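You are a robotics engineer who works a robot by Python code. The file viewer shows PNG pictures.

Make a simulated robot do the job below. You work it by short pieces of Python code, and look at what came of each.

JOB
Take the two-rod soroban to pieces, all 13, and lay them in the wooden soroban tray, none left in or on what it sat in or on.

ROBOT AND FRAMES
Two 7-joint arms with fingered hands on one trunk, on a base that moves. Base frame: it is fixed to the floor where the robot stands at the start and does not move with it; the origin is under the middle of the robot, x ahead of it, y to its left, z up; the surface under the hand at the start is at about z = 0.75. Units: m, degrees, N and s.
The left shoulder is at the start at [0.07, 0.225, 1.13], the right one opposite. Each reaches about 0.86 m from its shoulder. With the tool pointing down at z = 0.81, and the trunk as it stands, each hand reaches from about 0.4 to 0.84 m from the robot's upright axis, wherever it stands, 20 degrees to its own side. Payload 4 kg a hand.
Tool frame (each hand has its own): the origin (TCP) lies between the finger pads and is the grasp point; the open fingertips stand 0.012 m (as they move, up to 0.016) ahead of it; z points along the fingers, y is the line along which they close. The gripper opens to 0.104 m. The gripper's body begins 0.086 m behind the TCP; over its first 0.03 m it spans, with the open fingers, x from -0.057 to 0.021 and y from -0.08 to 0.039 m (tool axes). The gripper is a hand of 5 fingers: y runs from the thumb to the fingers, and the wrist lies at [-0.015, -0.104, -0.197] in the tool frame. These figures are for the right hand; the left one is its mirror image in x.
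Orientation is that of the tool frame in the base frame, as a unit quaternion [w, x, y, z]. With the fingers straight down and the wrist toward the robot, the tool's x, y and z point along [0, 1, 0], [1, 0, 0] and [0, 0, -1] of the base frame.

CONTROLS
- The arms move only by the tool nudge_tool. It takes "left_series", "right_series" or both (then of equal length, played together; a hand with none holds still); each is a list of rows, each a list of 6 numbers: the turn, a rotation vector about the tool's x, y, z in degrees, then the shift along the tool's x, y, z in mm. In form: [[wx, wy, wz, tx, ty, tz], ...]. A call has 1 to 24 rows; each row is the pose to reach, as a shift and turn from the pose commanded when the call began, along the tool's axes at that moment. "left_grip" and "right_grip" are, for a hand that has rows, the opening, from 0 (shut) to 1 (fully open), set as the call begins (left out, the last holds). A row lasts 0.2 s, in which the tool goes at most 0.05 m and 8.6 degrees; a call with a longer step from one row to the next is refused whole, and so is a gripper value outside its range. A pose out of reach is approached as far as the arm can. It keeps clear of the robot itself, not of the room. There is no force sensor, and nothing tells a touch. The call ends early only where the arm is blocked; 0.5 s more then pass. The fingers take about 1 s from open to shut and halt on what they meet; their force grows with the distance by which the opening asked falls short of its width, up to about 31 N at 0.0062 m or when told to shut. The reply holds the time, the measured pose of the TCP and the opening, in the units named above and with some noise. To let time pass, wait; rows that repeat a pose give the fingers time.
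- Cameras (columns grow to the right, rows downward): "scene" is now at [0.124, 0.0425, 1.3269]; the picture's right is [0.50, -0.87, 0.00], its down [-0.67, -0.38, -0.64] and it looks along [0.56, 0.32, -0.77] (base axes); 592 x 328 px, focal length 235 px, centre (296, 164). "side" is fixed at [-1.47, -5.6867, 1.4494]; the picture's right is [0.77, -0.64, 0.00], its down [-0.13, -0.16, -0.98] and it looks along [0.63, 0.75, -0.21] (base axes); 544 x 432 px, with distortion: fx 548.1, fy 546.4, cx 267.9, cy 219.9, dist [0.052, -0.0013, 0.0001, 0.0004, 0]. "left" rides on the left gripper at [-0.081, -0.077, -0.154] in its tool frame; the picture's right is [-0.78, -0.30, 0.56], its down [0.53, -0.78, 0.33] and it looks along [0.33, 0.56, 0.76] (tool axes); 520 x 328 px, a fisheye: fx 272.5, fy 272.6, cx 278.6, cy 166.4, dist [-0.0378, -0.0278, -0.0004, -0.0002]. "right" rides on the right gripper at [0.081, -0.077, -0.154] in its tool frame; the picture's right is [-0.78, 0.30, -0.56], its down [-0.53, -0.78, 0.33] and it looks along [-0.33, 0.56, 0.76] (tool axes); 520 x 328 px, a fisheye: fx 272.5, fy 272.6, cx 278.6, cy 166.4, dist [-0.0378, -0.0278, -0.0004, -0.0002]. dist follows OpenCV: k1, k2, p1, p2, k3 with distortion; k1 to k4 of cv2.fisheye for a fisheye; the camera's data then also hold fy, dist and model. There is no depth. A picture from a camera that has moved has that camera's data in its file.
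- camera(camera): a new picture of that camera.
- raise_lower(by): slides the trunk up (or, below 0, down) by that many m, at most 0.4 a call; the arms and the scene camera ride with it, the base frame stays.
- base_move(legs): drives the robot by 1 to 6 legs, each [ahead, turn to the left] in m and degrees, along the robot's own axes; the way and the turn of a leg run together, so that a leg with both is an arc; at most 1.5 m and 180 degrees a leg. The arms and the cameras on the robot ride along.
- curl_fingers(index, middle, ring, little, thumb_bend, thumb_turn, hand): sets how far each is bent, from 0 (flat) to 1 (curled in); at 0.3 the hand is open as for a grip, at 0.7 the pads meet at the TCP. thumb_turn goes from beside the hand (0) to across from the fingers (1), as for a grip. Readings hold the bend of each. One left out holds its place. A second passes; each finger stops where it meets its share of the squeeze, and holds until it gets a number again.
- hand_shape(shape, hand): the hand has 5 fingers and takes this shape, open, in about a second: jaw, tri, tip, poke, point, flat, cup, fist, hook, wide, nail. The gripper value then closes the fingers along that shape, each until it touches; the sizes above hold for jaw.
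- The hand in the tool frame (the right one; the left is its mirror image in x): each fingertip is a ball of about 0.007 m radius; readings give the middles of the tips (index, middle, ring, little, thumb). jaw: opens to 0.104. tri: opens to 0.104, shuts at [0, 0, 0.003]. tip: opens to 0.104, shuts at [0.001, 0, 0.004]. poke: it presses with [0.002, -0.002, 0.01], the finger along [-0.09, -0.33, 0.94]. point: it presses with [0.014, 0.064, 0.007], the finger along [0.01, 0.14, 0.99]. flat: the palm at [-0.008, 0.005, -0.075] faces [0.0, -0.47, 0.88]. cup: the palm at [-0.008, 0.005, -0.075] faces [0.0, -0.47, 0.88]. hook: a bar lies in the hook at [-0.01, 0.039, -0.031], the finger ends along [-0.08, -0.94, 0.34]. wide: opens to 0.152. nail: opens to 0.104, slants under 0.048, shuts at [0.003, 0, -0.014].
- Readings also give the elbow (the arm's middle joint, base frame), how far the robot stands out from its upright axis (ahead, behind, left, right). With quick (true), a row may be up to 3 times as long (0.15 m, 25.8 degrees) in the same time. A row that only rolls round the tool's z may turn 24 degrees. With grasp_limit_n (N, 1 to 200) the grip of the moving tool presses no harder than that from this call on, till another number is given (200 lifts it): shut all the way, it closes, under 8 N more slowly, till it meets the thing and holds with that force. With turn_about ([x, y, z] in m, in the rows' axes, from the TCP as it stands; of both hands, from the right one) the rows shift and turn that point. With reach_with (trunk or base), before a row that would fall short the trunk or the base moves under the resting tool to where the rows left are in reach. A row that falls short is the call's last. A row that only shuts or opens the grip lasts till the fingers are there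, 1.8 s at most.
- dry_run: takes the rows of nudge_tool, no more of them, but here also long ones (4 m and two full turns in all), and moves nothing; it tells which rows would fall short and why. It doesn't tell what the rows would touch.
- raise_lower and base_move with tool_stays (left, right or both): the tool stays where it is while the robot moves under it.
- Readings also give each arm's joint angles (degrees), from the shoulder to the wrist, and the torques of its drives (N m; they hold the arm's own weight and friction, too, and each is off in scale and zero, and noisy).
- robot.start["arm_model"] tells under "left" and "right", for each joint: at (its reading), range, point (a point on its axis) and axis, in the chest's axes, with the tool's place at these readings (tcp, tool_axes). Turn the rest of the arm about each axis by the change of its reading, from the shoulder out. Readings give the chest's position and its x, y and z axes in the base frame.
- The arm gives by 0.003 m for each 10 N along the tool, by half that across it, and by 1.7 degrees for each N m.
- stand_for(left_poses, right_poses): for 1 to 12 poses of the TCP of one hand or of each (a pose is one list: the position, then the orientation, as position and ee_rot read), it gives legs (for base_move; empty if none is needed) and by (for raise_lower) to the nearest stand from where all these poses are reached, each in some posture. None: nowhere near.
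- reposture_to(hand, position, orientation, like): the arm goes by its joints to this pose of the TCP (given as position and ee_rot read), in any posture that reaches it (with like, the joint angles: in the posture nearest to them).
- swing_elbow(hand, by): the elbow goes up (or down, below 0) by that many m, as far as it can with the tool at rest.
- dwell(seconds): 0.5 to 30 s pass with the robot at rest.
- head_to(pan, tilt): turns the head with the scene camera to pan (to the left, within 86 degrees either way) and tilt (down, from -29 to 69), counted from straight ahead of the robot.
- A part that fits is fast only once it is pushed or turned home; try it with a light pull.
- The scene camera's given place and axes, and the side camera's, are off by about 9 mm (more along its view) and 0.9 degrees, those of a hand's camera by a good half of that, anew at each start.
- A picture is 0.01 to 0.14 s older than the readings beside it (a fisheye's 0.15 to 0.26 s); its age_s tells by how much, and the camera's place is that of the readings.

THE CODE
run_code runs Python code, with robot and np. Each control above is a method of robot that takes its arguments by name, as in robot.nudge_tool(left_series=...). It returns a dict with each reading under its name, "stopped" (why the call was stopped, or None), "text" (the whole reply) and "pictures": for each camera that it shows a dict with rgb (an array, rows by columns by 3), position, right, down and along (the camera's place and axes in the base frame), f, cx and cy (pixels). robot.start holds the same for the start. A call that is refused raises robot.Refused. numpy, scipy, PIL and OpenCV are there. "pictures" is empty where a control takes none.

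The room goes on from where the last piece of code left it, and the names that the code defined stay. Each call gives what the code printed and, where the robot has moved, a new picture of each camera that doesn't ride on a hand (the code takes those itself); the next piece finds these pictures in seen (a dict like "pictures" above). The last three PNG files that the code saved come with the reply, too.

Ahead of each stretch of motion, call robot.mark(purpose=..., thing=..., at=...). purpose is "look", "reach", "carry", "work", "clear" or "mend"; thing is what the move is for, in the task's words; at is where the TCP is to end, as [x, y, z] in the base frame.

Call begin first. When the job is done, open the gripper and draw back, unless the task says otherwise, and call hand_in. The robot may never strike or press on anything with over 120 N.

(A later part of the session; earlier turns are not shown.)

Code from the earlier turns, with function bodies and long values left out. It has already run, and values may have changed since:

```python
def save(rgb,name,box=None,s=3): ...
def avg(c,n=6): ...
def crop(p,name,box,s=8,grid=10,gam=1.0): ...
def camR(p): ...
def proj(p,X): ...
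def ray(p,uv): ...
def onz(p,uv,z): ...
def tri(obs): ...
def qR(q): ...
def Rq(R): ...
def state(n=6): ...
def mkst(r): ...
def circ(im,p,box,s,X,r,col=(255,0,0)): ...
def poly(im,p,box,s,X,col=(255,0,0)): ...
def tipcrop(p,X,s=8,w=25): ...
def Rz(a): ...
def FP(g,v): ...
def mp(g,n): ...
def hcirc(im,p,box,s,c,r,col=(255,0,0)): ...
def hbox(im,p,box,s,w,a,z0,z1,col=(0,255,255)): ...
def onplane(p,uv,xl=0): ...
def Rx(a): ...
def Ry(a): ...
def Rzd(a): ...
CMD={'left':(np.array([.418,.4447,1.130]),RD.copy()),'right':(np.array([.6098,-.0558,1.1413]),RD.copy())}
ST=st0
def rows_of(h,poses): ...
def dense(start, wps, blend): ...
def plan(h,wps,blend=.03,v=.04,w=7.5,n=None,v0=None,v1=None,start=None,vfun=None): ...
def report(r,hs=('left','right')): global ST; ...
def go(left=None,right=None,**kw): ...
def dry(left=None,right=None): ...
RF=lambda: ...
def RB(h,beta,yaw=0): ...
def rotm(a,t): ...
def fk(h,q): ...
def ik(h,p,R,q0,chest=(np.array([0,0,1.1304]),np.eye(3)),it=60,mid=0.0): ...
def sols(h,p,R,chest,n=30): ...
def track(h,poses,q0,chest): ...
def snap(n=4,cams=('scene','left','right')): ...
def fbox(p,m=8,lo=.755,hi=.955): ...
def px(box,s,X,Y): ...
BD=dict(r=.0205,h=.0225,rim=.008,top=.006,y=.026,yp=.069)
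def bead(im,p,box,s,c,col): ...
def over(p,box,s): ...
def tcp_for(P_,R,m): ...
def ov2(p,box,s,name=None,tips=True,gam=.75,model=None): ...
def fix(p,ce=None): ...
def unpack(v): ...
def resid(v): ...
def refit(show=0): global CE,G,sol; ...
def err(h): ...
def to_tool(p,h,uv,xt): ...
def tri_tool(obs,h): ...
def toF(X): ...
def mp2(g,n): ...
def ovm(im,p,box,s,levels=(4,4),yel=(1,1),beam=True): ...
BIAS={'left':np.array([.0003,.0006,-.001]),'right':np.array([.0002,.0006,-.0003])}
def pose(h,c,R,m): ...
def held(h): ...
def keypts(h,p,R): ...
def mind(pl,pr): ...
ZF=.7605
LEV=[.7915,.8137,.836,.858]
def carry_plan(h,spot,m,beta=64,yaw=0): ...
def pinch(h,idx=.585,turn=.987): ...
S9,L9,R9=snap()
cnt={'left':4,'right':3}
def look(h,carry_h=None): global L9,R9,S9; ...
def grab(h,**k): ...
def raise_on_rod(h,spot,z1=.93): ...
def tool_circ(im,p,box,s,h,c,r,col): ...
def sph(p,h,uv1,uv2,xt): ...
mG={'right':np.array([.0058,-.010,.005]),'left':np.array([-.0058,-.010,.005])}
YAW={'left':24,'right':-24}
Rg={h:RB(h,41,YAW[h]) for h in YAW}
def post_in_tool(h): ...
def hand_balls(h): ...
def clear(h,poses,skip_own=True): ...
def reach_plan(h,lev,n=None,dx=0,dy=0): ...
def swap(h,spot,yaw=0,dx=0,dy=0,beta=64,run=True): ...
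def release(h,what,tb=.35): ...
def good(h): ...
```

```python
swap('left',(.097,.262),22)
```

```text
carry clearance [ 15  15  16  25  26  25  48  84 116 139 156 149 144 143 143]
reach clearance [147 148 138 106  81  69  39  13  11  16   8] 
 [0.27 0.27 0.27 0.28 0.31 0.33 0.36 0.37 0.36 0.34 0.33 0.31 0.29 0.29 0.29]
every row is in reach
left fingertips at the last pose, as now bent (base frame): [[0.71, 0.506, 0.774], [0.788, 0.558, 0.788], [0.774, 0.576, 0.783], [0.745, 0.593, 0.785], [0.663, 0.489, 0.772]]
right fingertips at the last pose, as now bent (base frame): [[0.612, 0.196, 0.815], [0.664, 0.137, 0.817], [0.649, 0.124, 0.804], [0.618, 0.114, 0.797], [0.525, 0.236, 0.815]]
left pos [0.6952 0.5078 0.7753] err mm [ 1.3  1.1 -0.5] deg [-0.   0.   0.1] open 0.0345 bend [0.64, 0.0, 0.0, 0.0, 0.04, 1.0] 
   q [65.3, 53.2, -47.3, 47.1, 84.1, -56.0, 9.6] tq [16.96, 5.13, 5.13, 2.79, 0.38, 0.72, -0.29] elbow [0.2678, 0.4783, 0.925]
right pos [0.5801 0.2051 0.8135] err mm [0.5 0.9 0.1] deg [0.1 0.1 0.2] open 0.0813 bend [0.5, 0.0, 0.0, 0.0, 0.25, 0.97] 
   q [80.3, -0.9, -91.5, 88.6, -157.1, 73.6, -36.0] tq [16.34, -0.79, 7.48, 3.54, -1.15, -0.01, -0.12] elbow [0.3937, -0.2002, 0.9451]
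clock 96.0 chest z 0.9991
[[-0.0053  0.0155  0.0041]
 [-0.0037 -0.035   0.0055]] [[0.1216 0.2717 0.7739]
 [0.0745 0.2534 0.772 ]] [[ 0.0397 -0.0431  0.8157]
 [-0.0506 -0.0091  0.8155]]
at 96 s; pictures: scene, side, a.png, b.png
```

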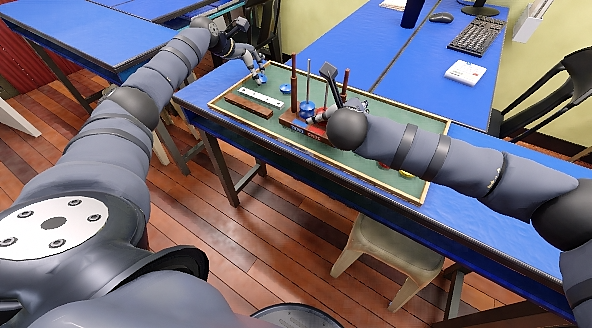

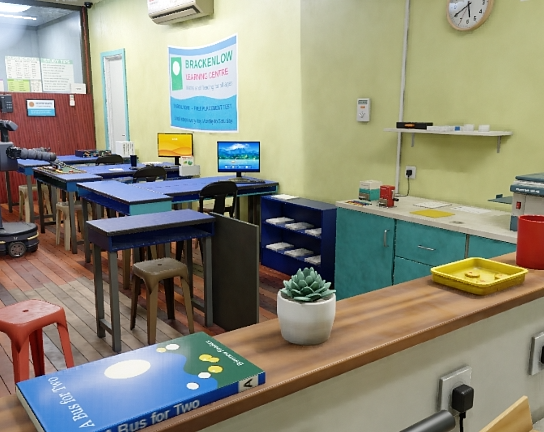

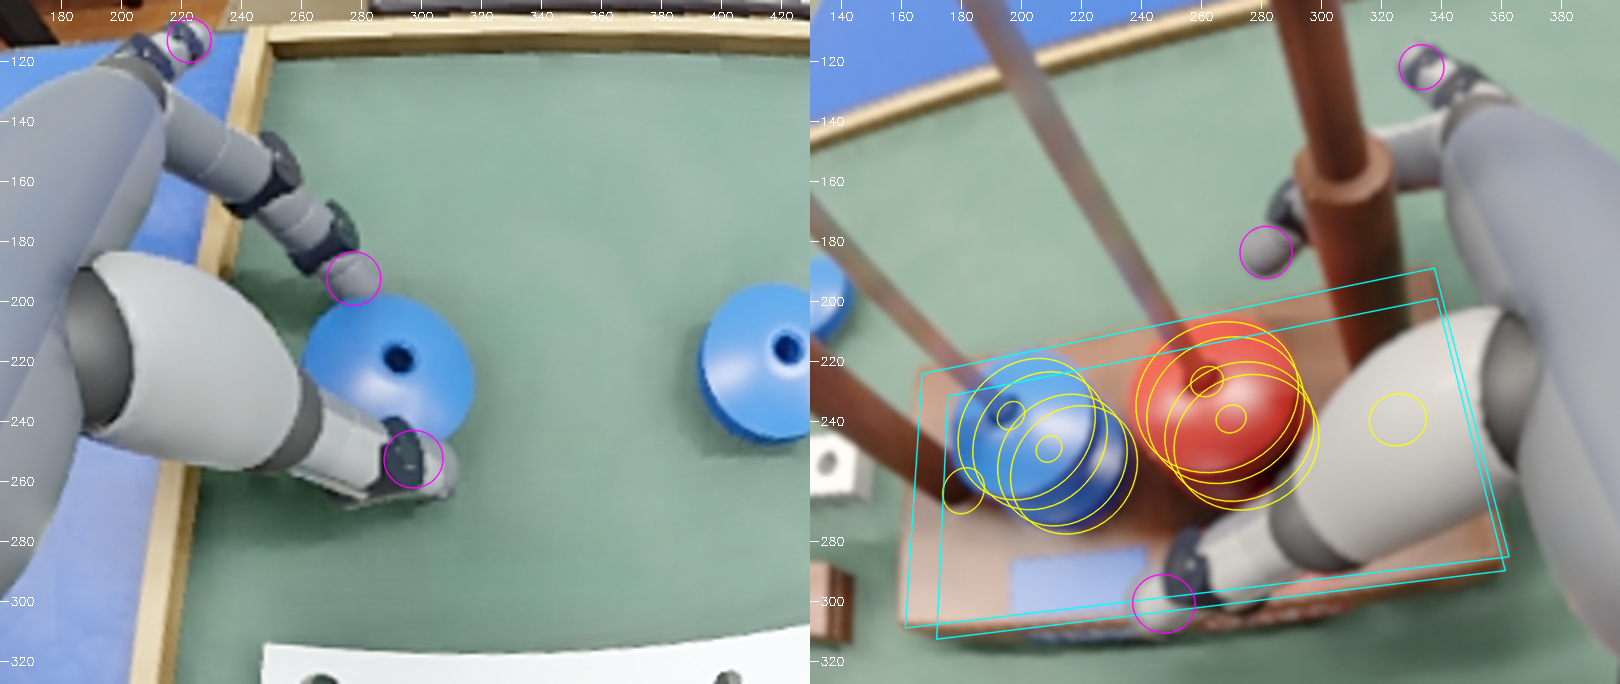

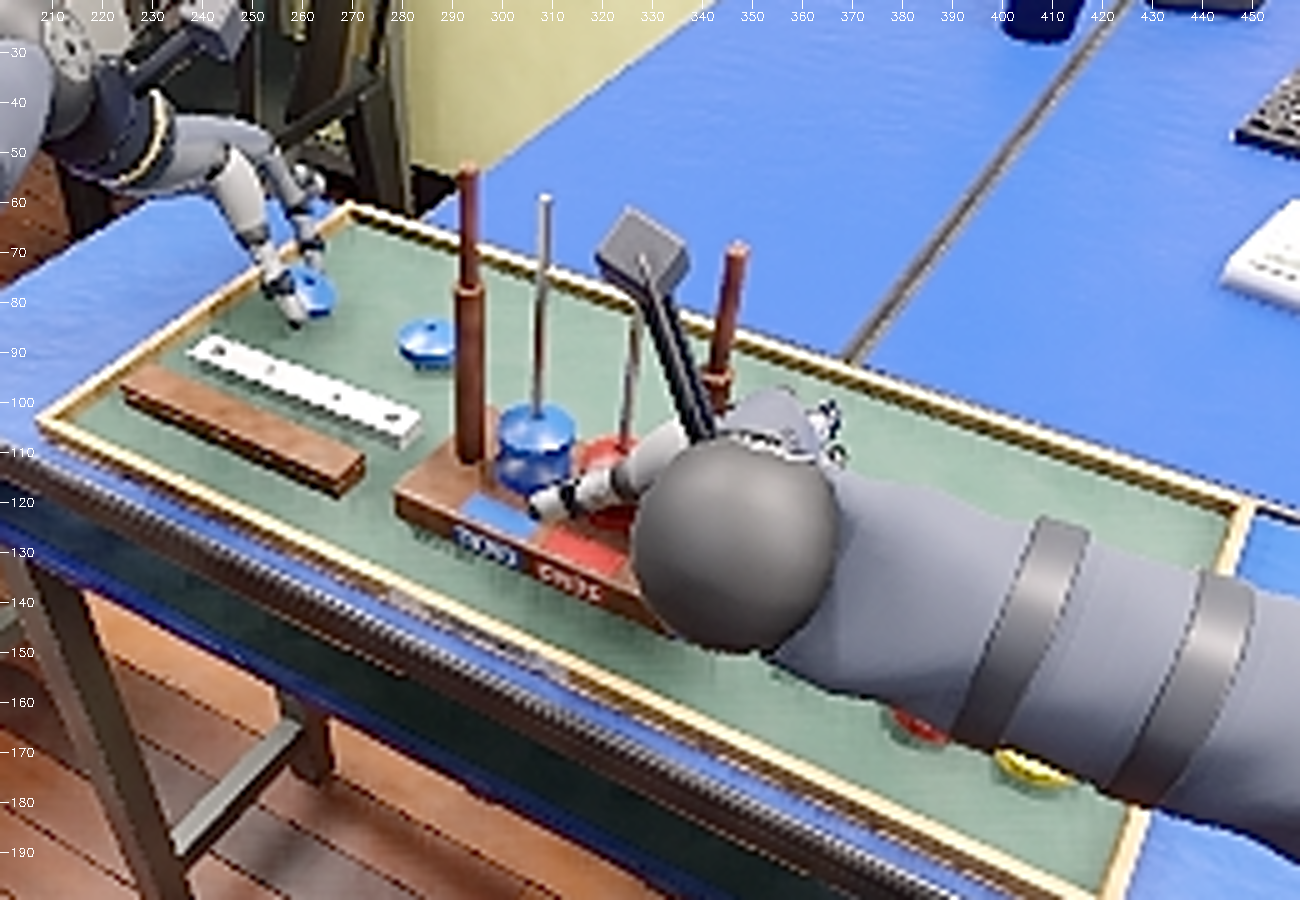

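```python
release('left','blue bead',.32);grab('right',idx=.625,turn=.975)
if good('right'): raise_on_rod('right',(.085,-.205))
look('right')
```

```text
left pos [0.6954 0.5078 0.7756] err mm [ 1.5  1.1 -0.2] deg [-0.   0.   0.1] open 0.0801 bend [0.49, 0.0, 0.0, 0.0, 0.24, 0.97] 
   q [65.4, 53.2, -47.3, 47.1, 84.1, -56.0, 9.6] tq [16.37, 6.43, 4.48, 2.94, 0.25, 0.72, -0.23] elbow [0.2646, 0.4814, 0.9203]
clock 96.9 chest z 0.9991
[[-0.0052  0.0342  0.0038]
 [-0.0057 -0.0608  0.0003]]
right pos [0.5802 0.2054 0.8131] err mm [ 0.6  1.2 -0.3] deg [0.1 0.1 0.2] open 0.0377 bend [0.63, 0.0, 0.0, 0.0, 0.04, 1.0] 
   q [80.2, -1.0, -91.5, 88.5, -157.1, 73.6, -36.0] tq [16.81, -0.31, 7.68, 2.5, -1.22, 0.05, -0.24] elbow [0.3933, -0.2023, 0.9423]
clock 98.2 chest z 0.9991
[[ 0.0064  0.0165  0.0048]
 [ 0.0051 -0.0367  0.006 ]] [[ 0.0247 -0.0358  0.8147]
 [-0.024  -0.0144  0.8131]]
right pos [0.5791 0.2048 0.9282] err mm [-0.5  0.6 -1.3] deg [0.1 0.1 0.2] open 0.0377 bend [0.64, 0.0, 0.0, 0.0, 0.33, 0.95] 
   q [91.0, -1.3, -82.7, 89.5, -144.9, 79.5, -42.9] tq [17.02, -0.69, 7.83, 2.51, -1.07, -0.54, -0.16] elbow [0.3992, -0.1997, 1.0053]
clock 100.1 chest z 0.9991
[[ 0.007   0.0155  0.0036]
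 [ 0.007  -0.0369  0.0074]] [[ 0.0225 -0.0366  0.9311]
 [-0.0242 -0.0128  0.9287]]
at 100 s; pictures: scene, side, a.png, b.png
```

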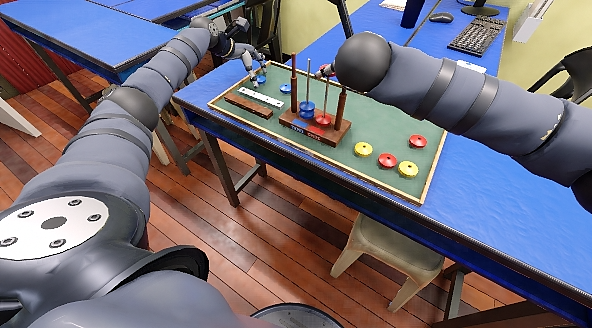

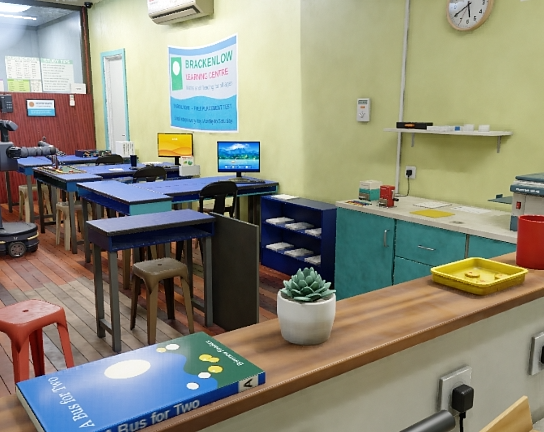

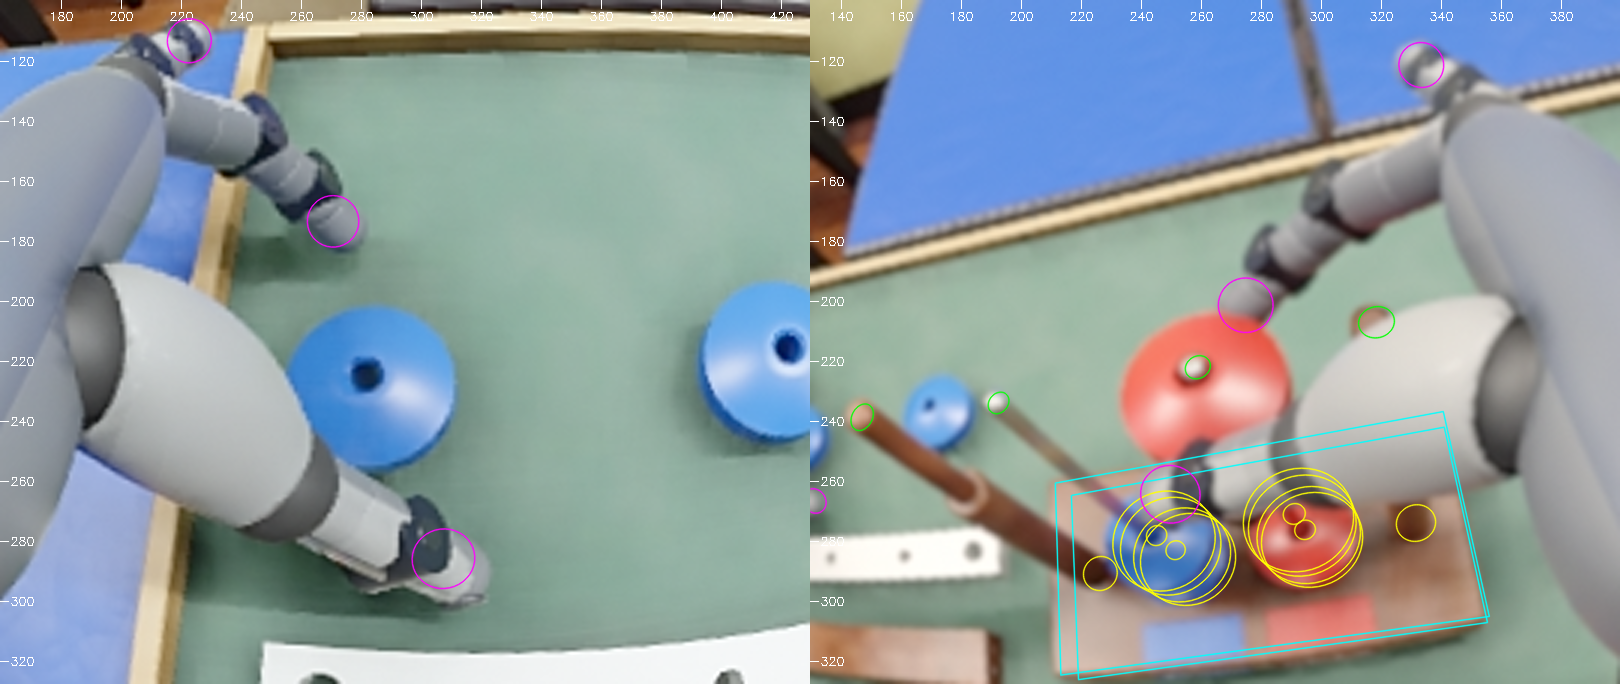

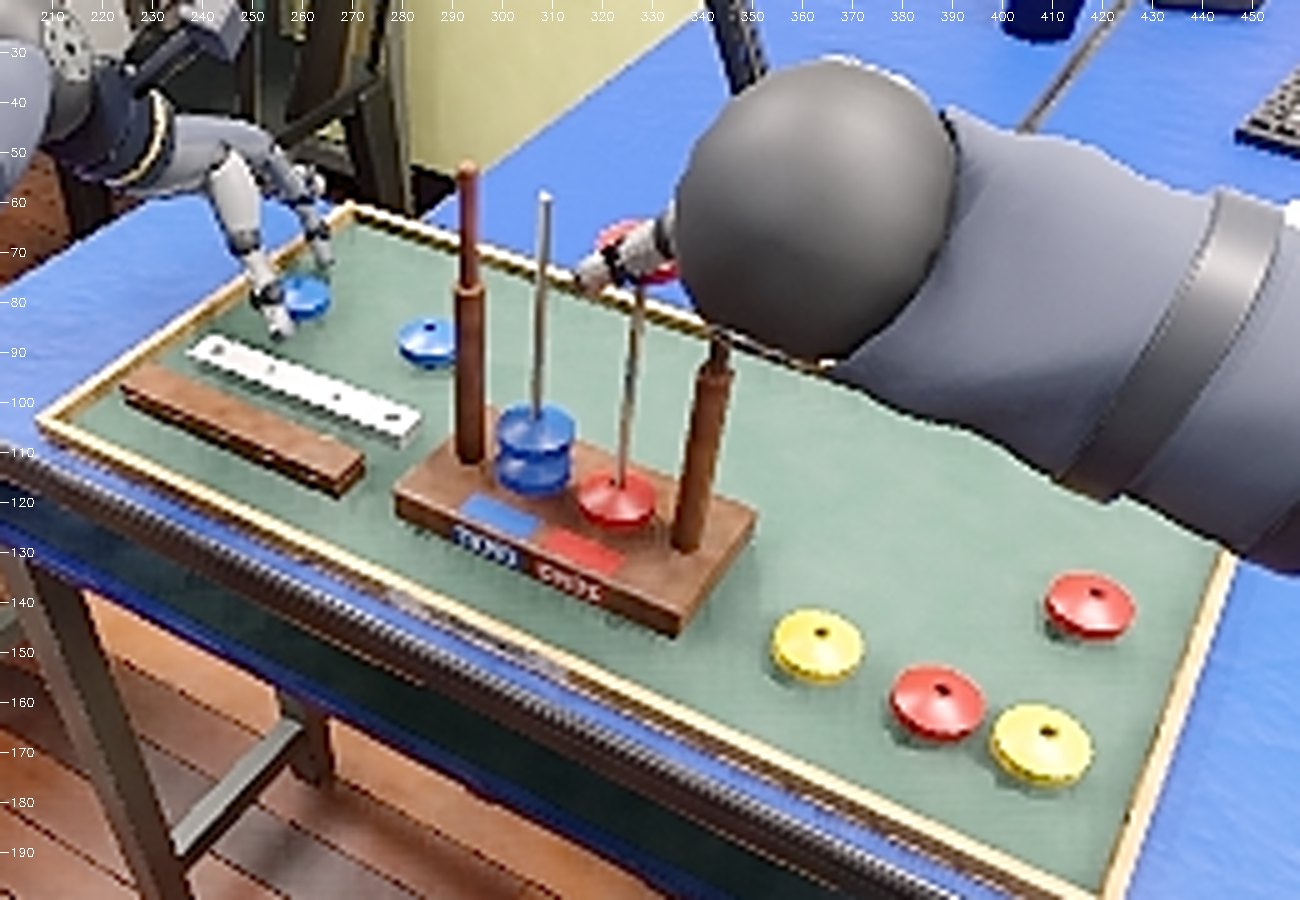

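```python
swap('right',(.085,-.203),-12)
```

```text
carry clearance [ 16  16  18  26  26  24  40  69  90 107 104  98  96  96]
reach clearance [143 144 139 112  85  68  64  32  13  12  15   8] 
 [0.27 0.27 0.26 0.26 0.28 0.3  0.32 0.3  0.29 0.27 0.26 0.24 0.24 0.24]
every row is in reach
left fingertips at the last pose, as now bent (base frame): [[0.618, 0.284, 0.816], [0.675, 0.336, 0.818], [0.661, 0.35, 0.805], [0.632, 0.364, 0.798], [0.528, 0.253, 0.816]]
right fingertips at the last pose, as now bent (base frame): [[0.675, 0.027, 0.774], [0.755, -0.022, 0.787], [0.741, -0.041, 0.782], [0.714, -0.058, 0.784], [0.624, 0.042, 0.771]]
left pos [0.5835 0.2778 0.8153] err mm [-0.  -0.2  1.2] deg [-0.2 -0.1  0.1] open 0.08 bend [0.49, 0.0, 0.0, 0.0, 0.23, 0.97] 
   q [43.9, 73.1, -47.7, 110.2, 65.6, -34.2, 76.9] tq [10.28, 8.0, 6.79, 1.81, -0.2, 0.92, -0.32] elbow [0.1564, 0.5361, 0.9289]
right pos [0.6567 0.0245 0.7746] err mm [-0.7  1.6 -0.1] deg [ 0. -0. -0.] open 0.0378 bend [0.64, 0.0, 0.0, 0.0, 0.33, 0.95] 
   q [84.4, 20.0, -91.2, 85.7, -133.2, 61.1, -78.7] tq [18.2, -1.03, 8.06, 3.03, -0.82, -0.19, -0.13] elbow [0.3856, -0.3175, 0.9635]
clock 103.9 chest z 0.9973
[[ 0.0075  0.0147  0.0041]
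 [ 0.008  -0.0368  0.0068]] [[ 0.1089 -0.2075  0.7742]
 [ 0.0589 -0.1952  0.772 ]] [[ 0.0396  0.0429  0.8171]
 [-0.0486  0.0078  0.8186]]
at 104 s; pictures: scene, side, a.png, b.png
```

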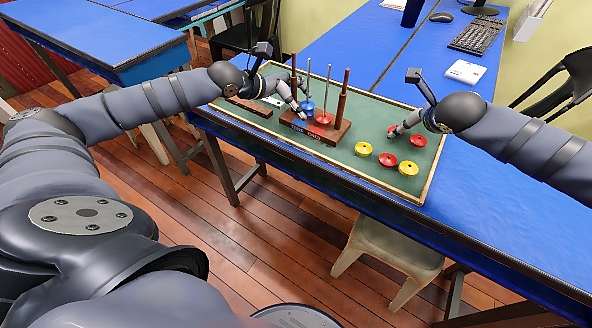

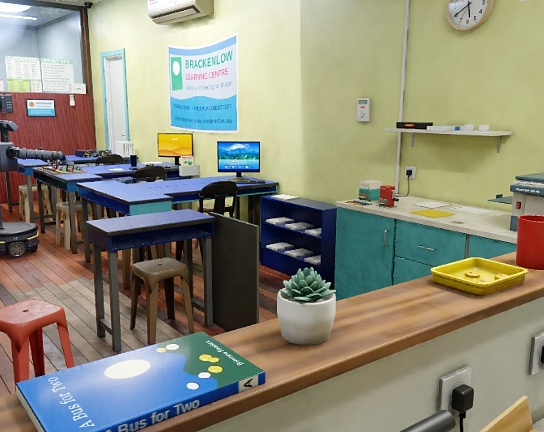

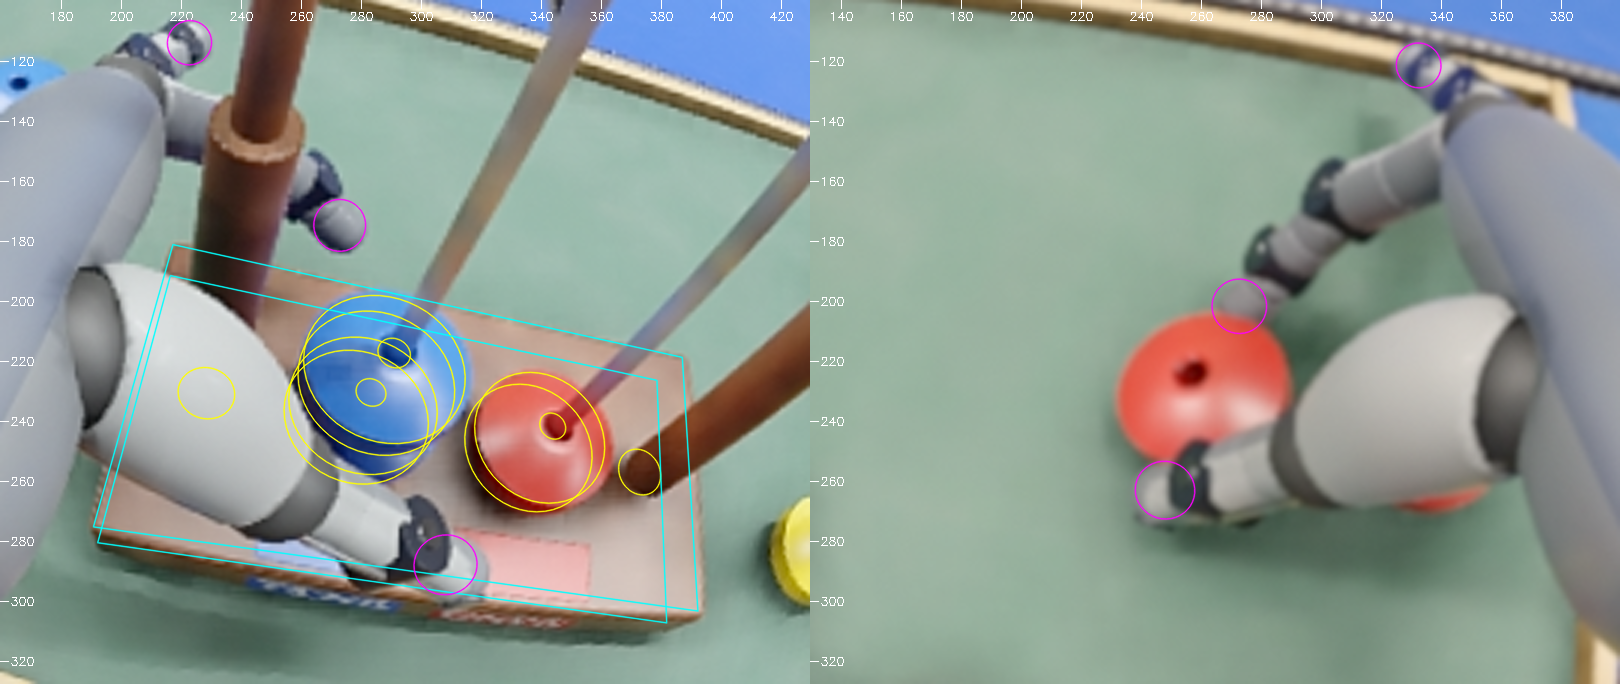

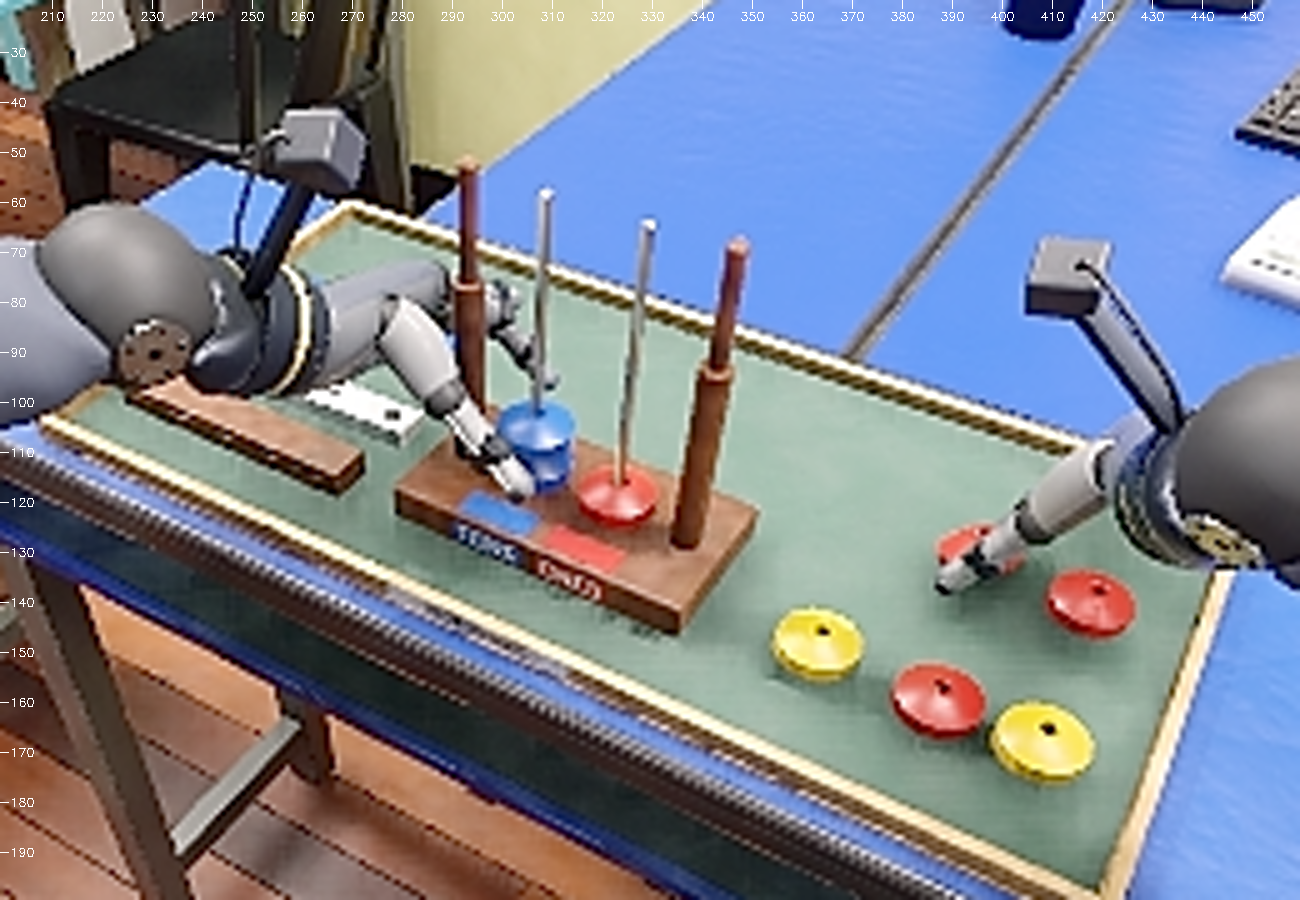

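```python
release('right','red bead',.36);grab('left',idx=.63,turn=.974)
if good('left'): raise_on_rod('left',(.097,.21))
look('left')
```

```text
right pos [0.6566 0.0246 0.7747] err mm [-0.8  1.7  0. ] deg [ 0. -0. -0.] open 0.072 bend [0.5, 0.0, 0.0, 0.0, 0.33, 1.0] 
   q [84.4, 20.0, -91.2, 85.7, -133.2, 61.1, -78.7] tq [17.85, 0.33, 7.15, 2.74, -0.81, -0.28, -0.15] elbow [0.3856, -0.3175, 0.9635]
clock 104.8 chest z 0.9973
[[ 0.0059  0.0333  0.0033]
 [ 0.0036 -0.0544  0.0031]]
left pos [0.5843 0.2785 0.8162] err mm [0.8 0.5 2.1] deg [-0.2 -0.1  0.1] open 0.038 bend [0.62, 0.0, 0.0, 0.0, 0.07, 0.99] 
   q [43.9, 73.1, -47.6, 110.1, 65.6, -34.1, 76.8] tq [10.64, 6.77, 6.58, 2.52, 0.01, 0.87, -0.29] elbow [0.1564, 0.5361, 0.9289]
clock 106.1 chest z 0.9973
[[-0.0057  0.0161  0.0046]
 [-0.0052 -0.0368  0.0063]] [[ 0.0242  0.0369  0.8175]
 [-0.0237  0.0144  0.816 ]]
left pos [0.5836 0.2796 0.9297] err mm [ 0.1  1.6 -0.8] deg [-0.2 -0.1  0.1] open 0.038 bend [0.62, 0.0, 0.0, 0.0, 0.06, 1.0] 
   q [56.4, 72.3, -41.5, 110.6, 75.9, -50.7, 74.1] tq [11.4, 5.77, 5.94, 0.99, -0.06, 0.89, -0.36] elbow [0.1727, 0.5343, 0.9504]
clock 108.0 chest z 1.0009
[[-0.0065  0.0176  0.0046]
 [-0.0056 -0.036   0.006 ]] [[ 0.025   0.0381  0.9316]
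 [-0.0237  0.0157  0.93  ]]
at 108 s; pictures: scene, side, a.png, b.png
```

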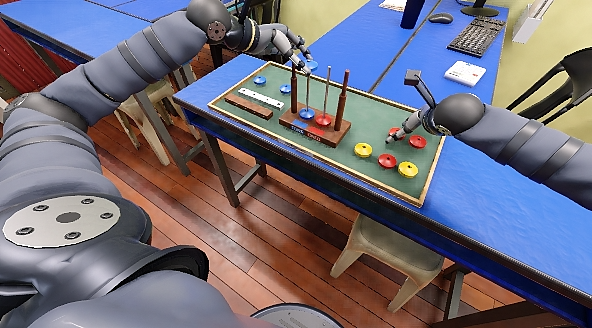

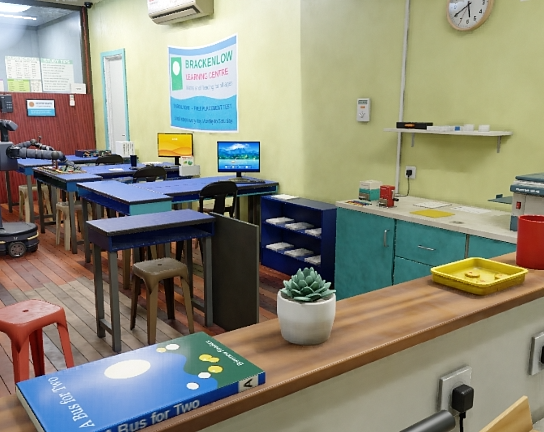

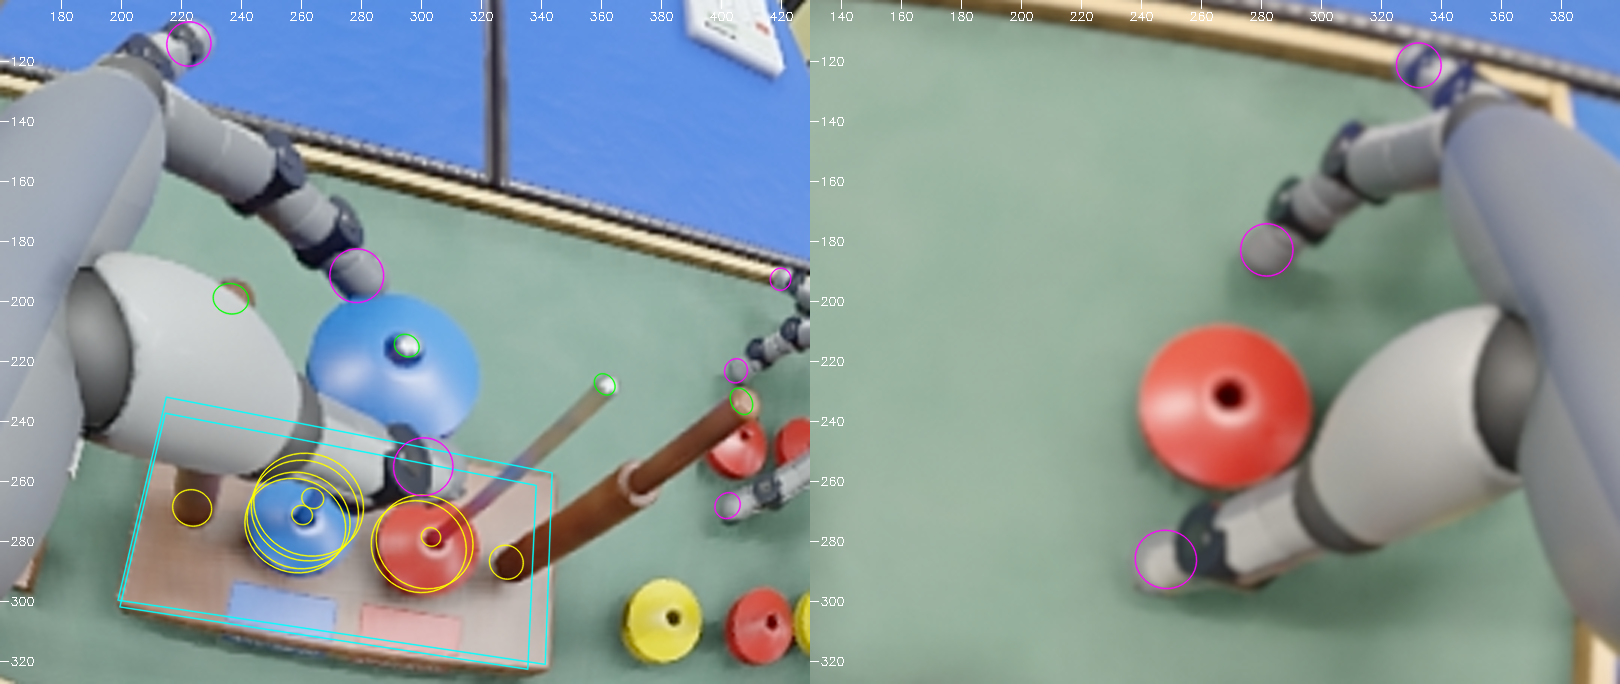

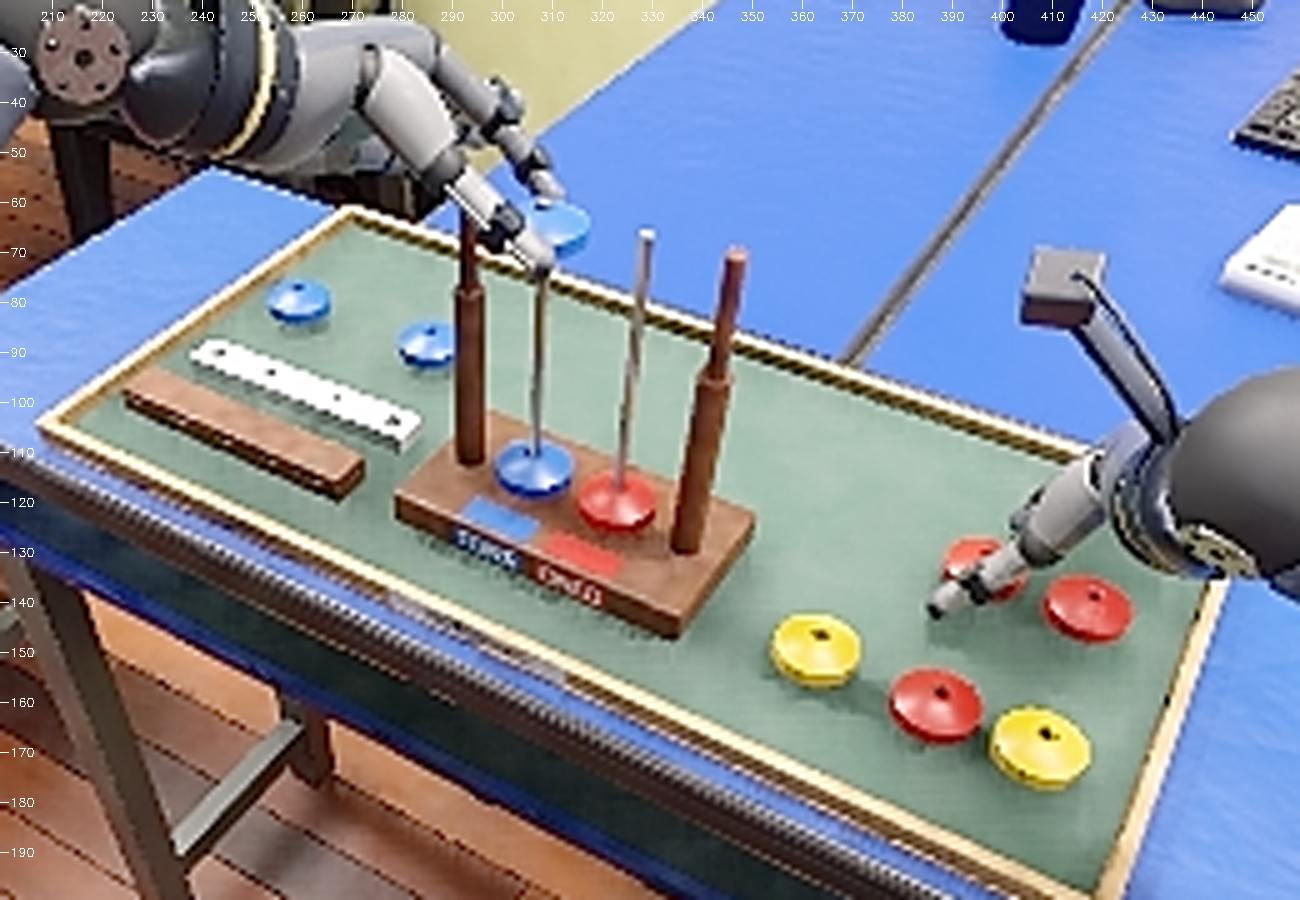

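```python
def sp(X,Y): return toF(onz(fix(S9),px((200,20),5,X,Y),.772))
LOOSE=[sp(*q) for q in ((298,303),(428,345),(815,650),(936,706),(1040,747),(1088,609),(985,570))];print(np.array(LOOSE))
BOX=[((-.0476,-.0891,.76),(.0465,.0891,.781)),((-.053,.125,.76),(-.025,.294,.7765)),((.005,.117,.76),(.033,.286,.7715))]
def clear2(h,poses,skip=None):
    B=hand_balls(h);prev=CMD[h];out=[]
    for p,R in poses:
        d=[1,1,1]
        for t in (.33,.66,1):
            X=toF((prev[0]+B[:,:3]@prev[1].T)*(1-t)+(p+B[:,:3]@R.T)*t+BIAS[h])
            d[0]=min(d[0],(X[:,2]-ZF-B[:,3]).min())
            for lo,hi in BOX: d[1]=min(d[1],(np.linalg.norm(X-np.clip(X,lo,hi),axis=1)-B[:,3]).min())
            for c in LOOSE: d[2]=min(d[2],(np.hypot(np.maximum(np.hypot(X[:,0]-c[0],X[:,1]-c[1])-.0205,0),np.maximum(X[:,2]-.785,0))-B[:,3]).min())
        out.append(d);prev=(p,R)
    return np.round(np.array(out).T*1000).astype(int)
print(clear2('right',reach_plan('right',0)))
print(clear2('left',carry_plan('left',(.099,.212),held('left'),64,22)))
```

```text
[[ 0.085   0.261   0.772 ]
 [ 0.0912  0.1594  0.772 ]
 [-0.025  -0.1543  0.772 ]
 [-0.028  -0.2174  0.772 ]
 [-0.0262 -0.2666  0.772 ]
 [ 0.0774 -0.2616  0.772 ]
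 [ 0.0775 -0.2079  0.772 ]]
[[  8  24  47  63  69  67  53  35  22  13   9]
 [102 102  95  77  63  59  52  31  17   8   4]
 [  8  11  32  41  44  46  39  28  19  15  15]]
[[147 154 168 187 201 204 199 163 124  85  51  26   9   2]
 [132 139 152 172 191 191 184 152 116  81  54  39  33  30]
 [127 134 147 165 177 180 176 141 101  63  34  20  18  18]]
at 108 s; pictures: none, as the robot has not moved
```

```python
ZF=.759
swap('left',(.101,.21),22)
```

```text
carry clearance [ 16  16  17  25  26  25  45  75  98 116 103  96  94  94]
reach clearance [ 96  97 100  73  57  55  26  11  11  15   8] 
 [0.22 0.22 0.22 0.23 0.25 0.28 0.31 0.3  0.29 0.28 0.26 0.25 0.24 0.24]
every row is in reach
left fingertips at the last pose, as now bent (base frame): [[0.713, 0.454, 0.772], [0.788, 0.507, 0.786], [0.774, 0.526, 0.781], [0.745, 0.542, 0.784], [0.662, 0.438, 0.771]]
right fingertips at the last pose, as now bent (base frame): [[0.612, 0.196, 0.794], [0.664, 0.137, 0.796], [0.649, 0.124, 0.783], [0.619, 0.114, 0.776], [0.535, 0.233, 0.793]]
left pos [0.6923 0.4551 0.774 ] err mm [-1.7 -0.8 -0.1] deg [-0.2 -0.  -0.1] open 0.0378 bend [0.62, 0.0, 0.0, 0.0, 0.06, 1.0] 
   q [60.8, 54.5, -46.0, 60.2, 77.7, -55.2, 22.3] tq [16.44, 5.64, 4.87, 2.96, 0.03, 0.68, -0.22] elbow [0.2555, 0.4868, 0.9117]
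right pos [0.5809 0.203  0.7926] err mm [ 1.3 -1.2  0.7] deg [-0.2  0.1  0. ] open 0.072 bend [0.5, 0.0, 0.0, 0.0, 0.33, 1.0] 
   q [79.3, -1.1, -93.7, 88.0, -158.5, 72.6, -34.2] tq [15.75, -0.57, 7.76, 3.56, -1.2, 0.05, -0.16] elbow [0.3928, -0.1987, 0.939]
clock 111.2 chest z 0.9983
[[-0.0049  0.0168  0.0049]
 [-0.0064 -0.0378  0.0057]] [[0.1227 0.2193 0.7718]
 [0.0727 0.1973 0.7717]] [[ 0.0403 -0.0464  0.7949]
 [-0.0392 -0.013   0.7932]]
at 111 s; pictures: scene, side, a.png, b.png
```

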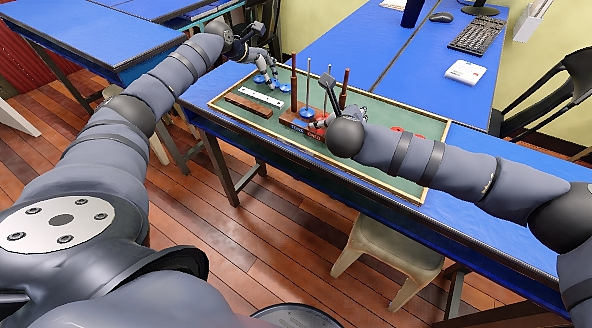

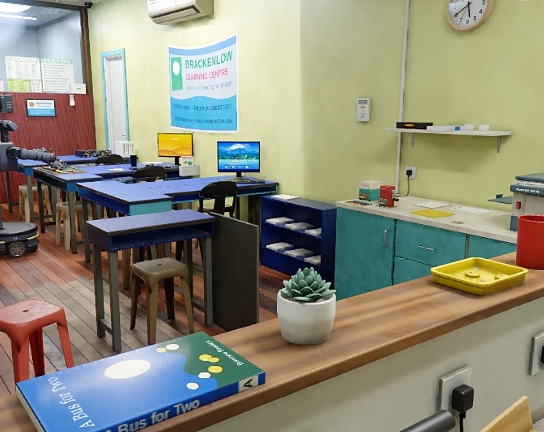

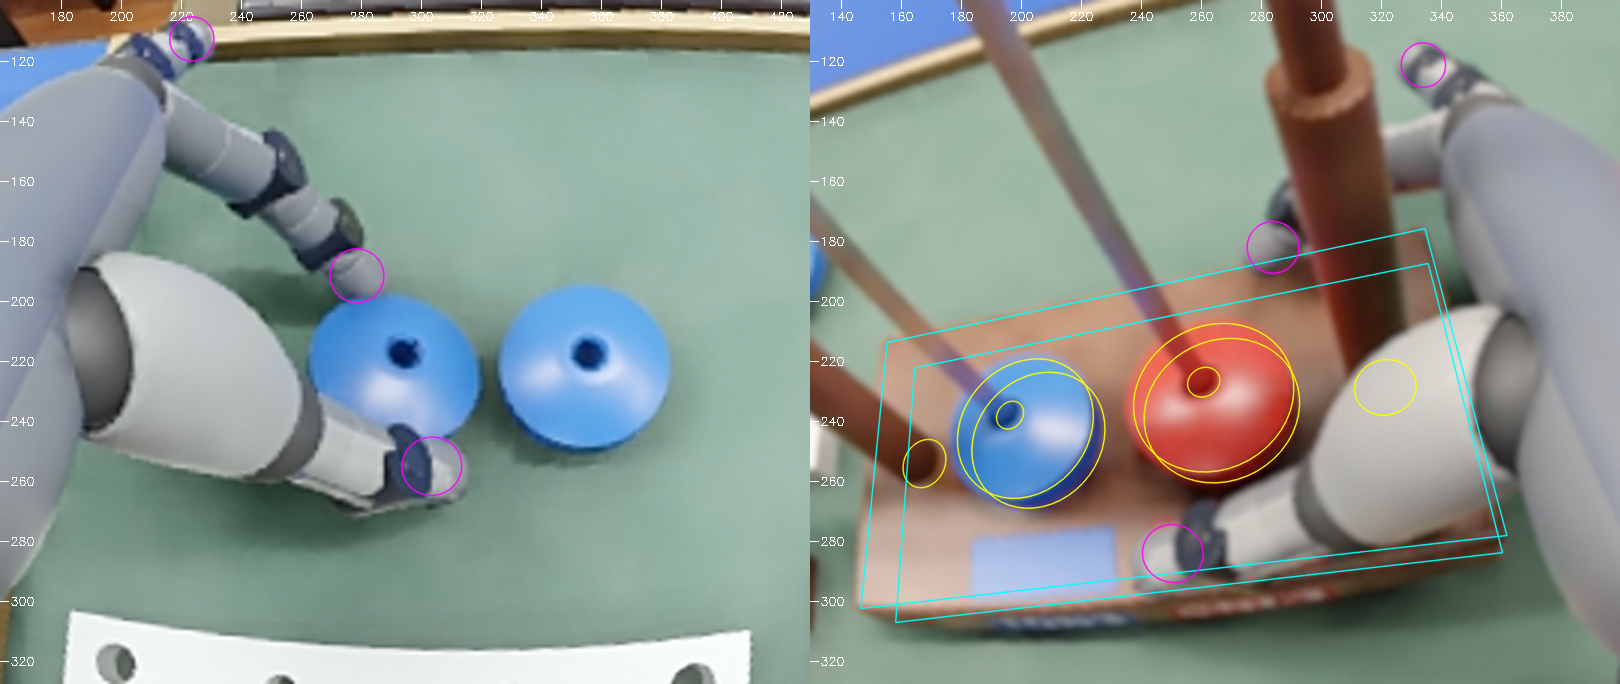

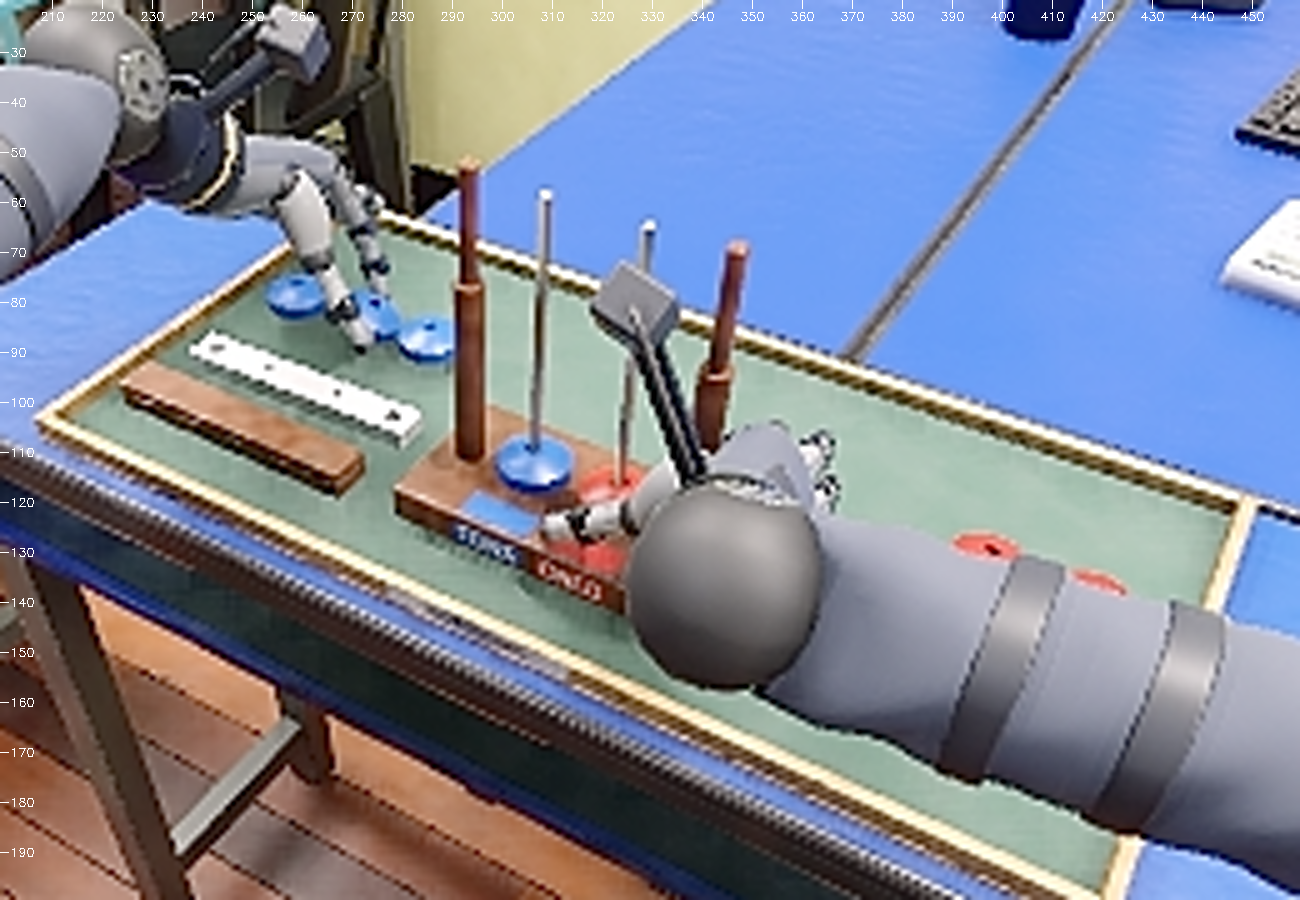

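```python
release('left','blue bead',.33);grab('right',idx=.625,turn=.974)
if good('right'): raise_on_rod('right',(.085,-.15))
look('right')
```

```text
left pos [0.6923 0.455  0.7744] err mm [-1.7 -0.9  0.3] deg [-0.2  0.1 -0.1] open 0.082 bend [0.49, 0.0, 0.0, 0.0, 0.27, 0.95] 
   q [60.8, 54.5, -46.1, 60.3, 77.6, -55.3, 22.3] tq [16.3, 5.95, 5.64, 2.86, 0.1, 0.72, -0.27] elbow [0.2555, 0.4868, 0.9117]
clock 112.1 chest z 0.9983
[[-0.0059  0.033   0.0035]
 [-0.0038 -0.0641 -0.0001]]
right pos [0.5795 0.204  0.7922] err mm [-0.1 -0.2  0.3] deg [-0.2  0.1  0. ] open 0.0377 bend [0.65, 0.0, 0.0, 0.0, 0.07, 1.0] 
   q [79.3, -1.1, -93.7, 87.9, -158.5, 72.5, -34.2] tq [16.39, -1.61, 7.96, 3.15, -1.12, -0.07, -0.15] elbow [0.3928, -0.1987, 0.939]
clock 113.4 chest z 0.9983
[[ 0.0074  0.0141  0.0028]
 [ 0.0049 -0.0383  0.0055]] [[ 0.0216 -0.0371  0.7959]
 [-0.0262 -0.0155  0.7922]]
right pos [0.5806 0.2044 0.9296] err mm [1.  0.2 1.2] deg [-0.2  0.1  0. ] open 0.04 bend [0.62, 0.0, 0.0, 0.0, 0.33, 1.0] 
   q [92.0, -1.3, -83.3, 89.2, -144.0, 79.2, -42.7] tq [15.8, 1.14, 7.42, 2.41, -1.28, -0.21, -0.03] elbow [0.3985, -0.1963, 1.0151]
clock 115.6 chest z 0.9983
[[ 0.0066  0.0182  0.0041]
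 [-0.0066 -0.0355  0.0063]] [[ 0.0266 -0.0379  0.9319]
 [-0.0254 -0.0225  0.9205]]
at 116 s; pictures: scene, side, a.png, b.png
```

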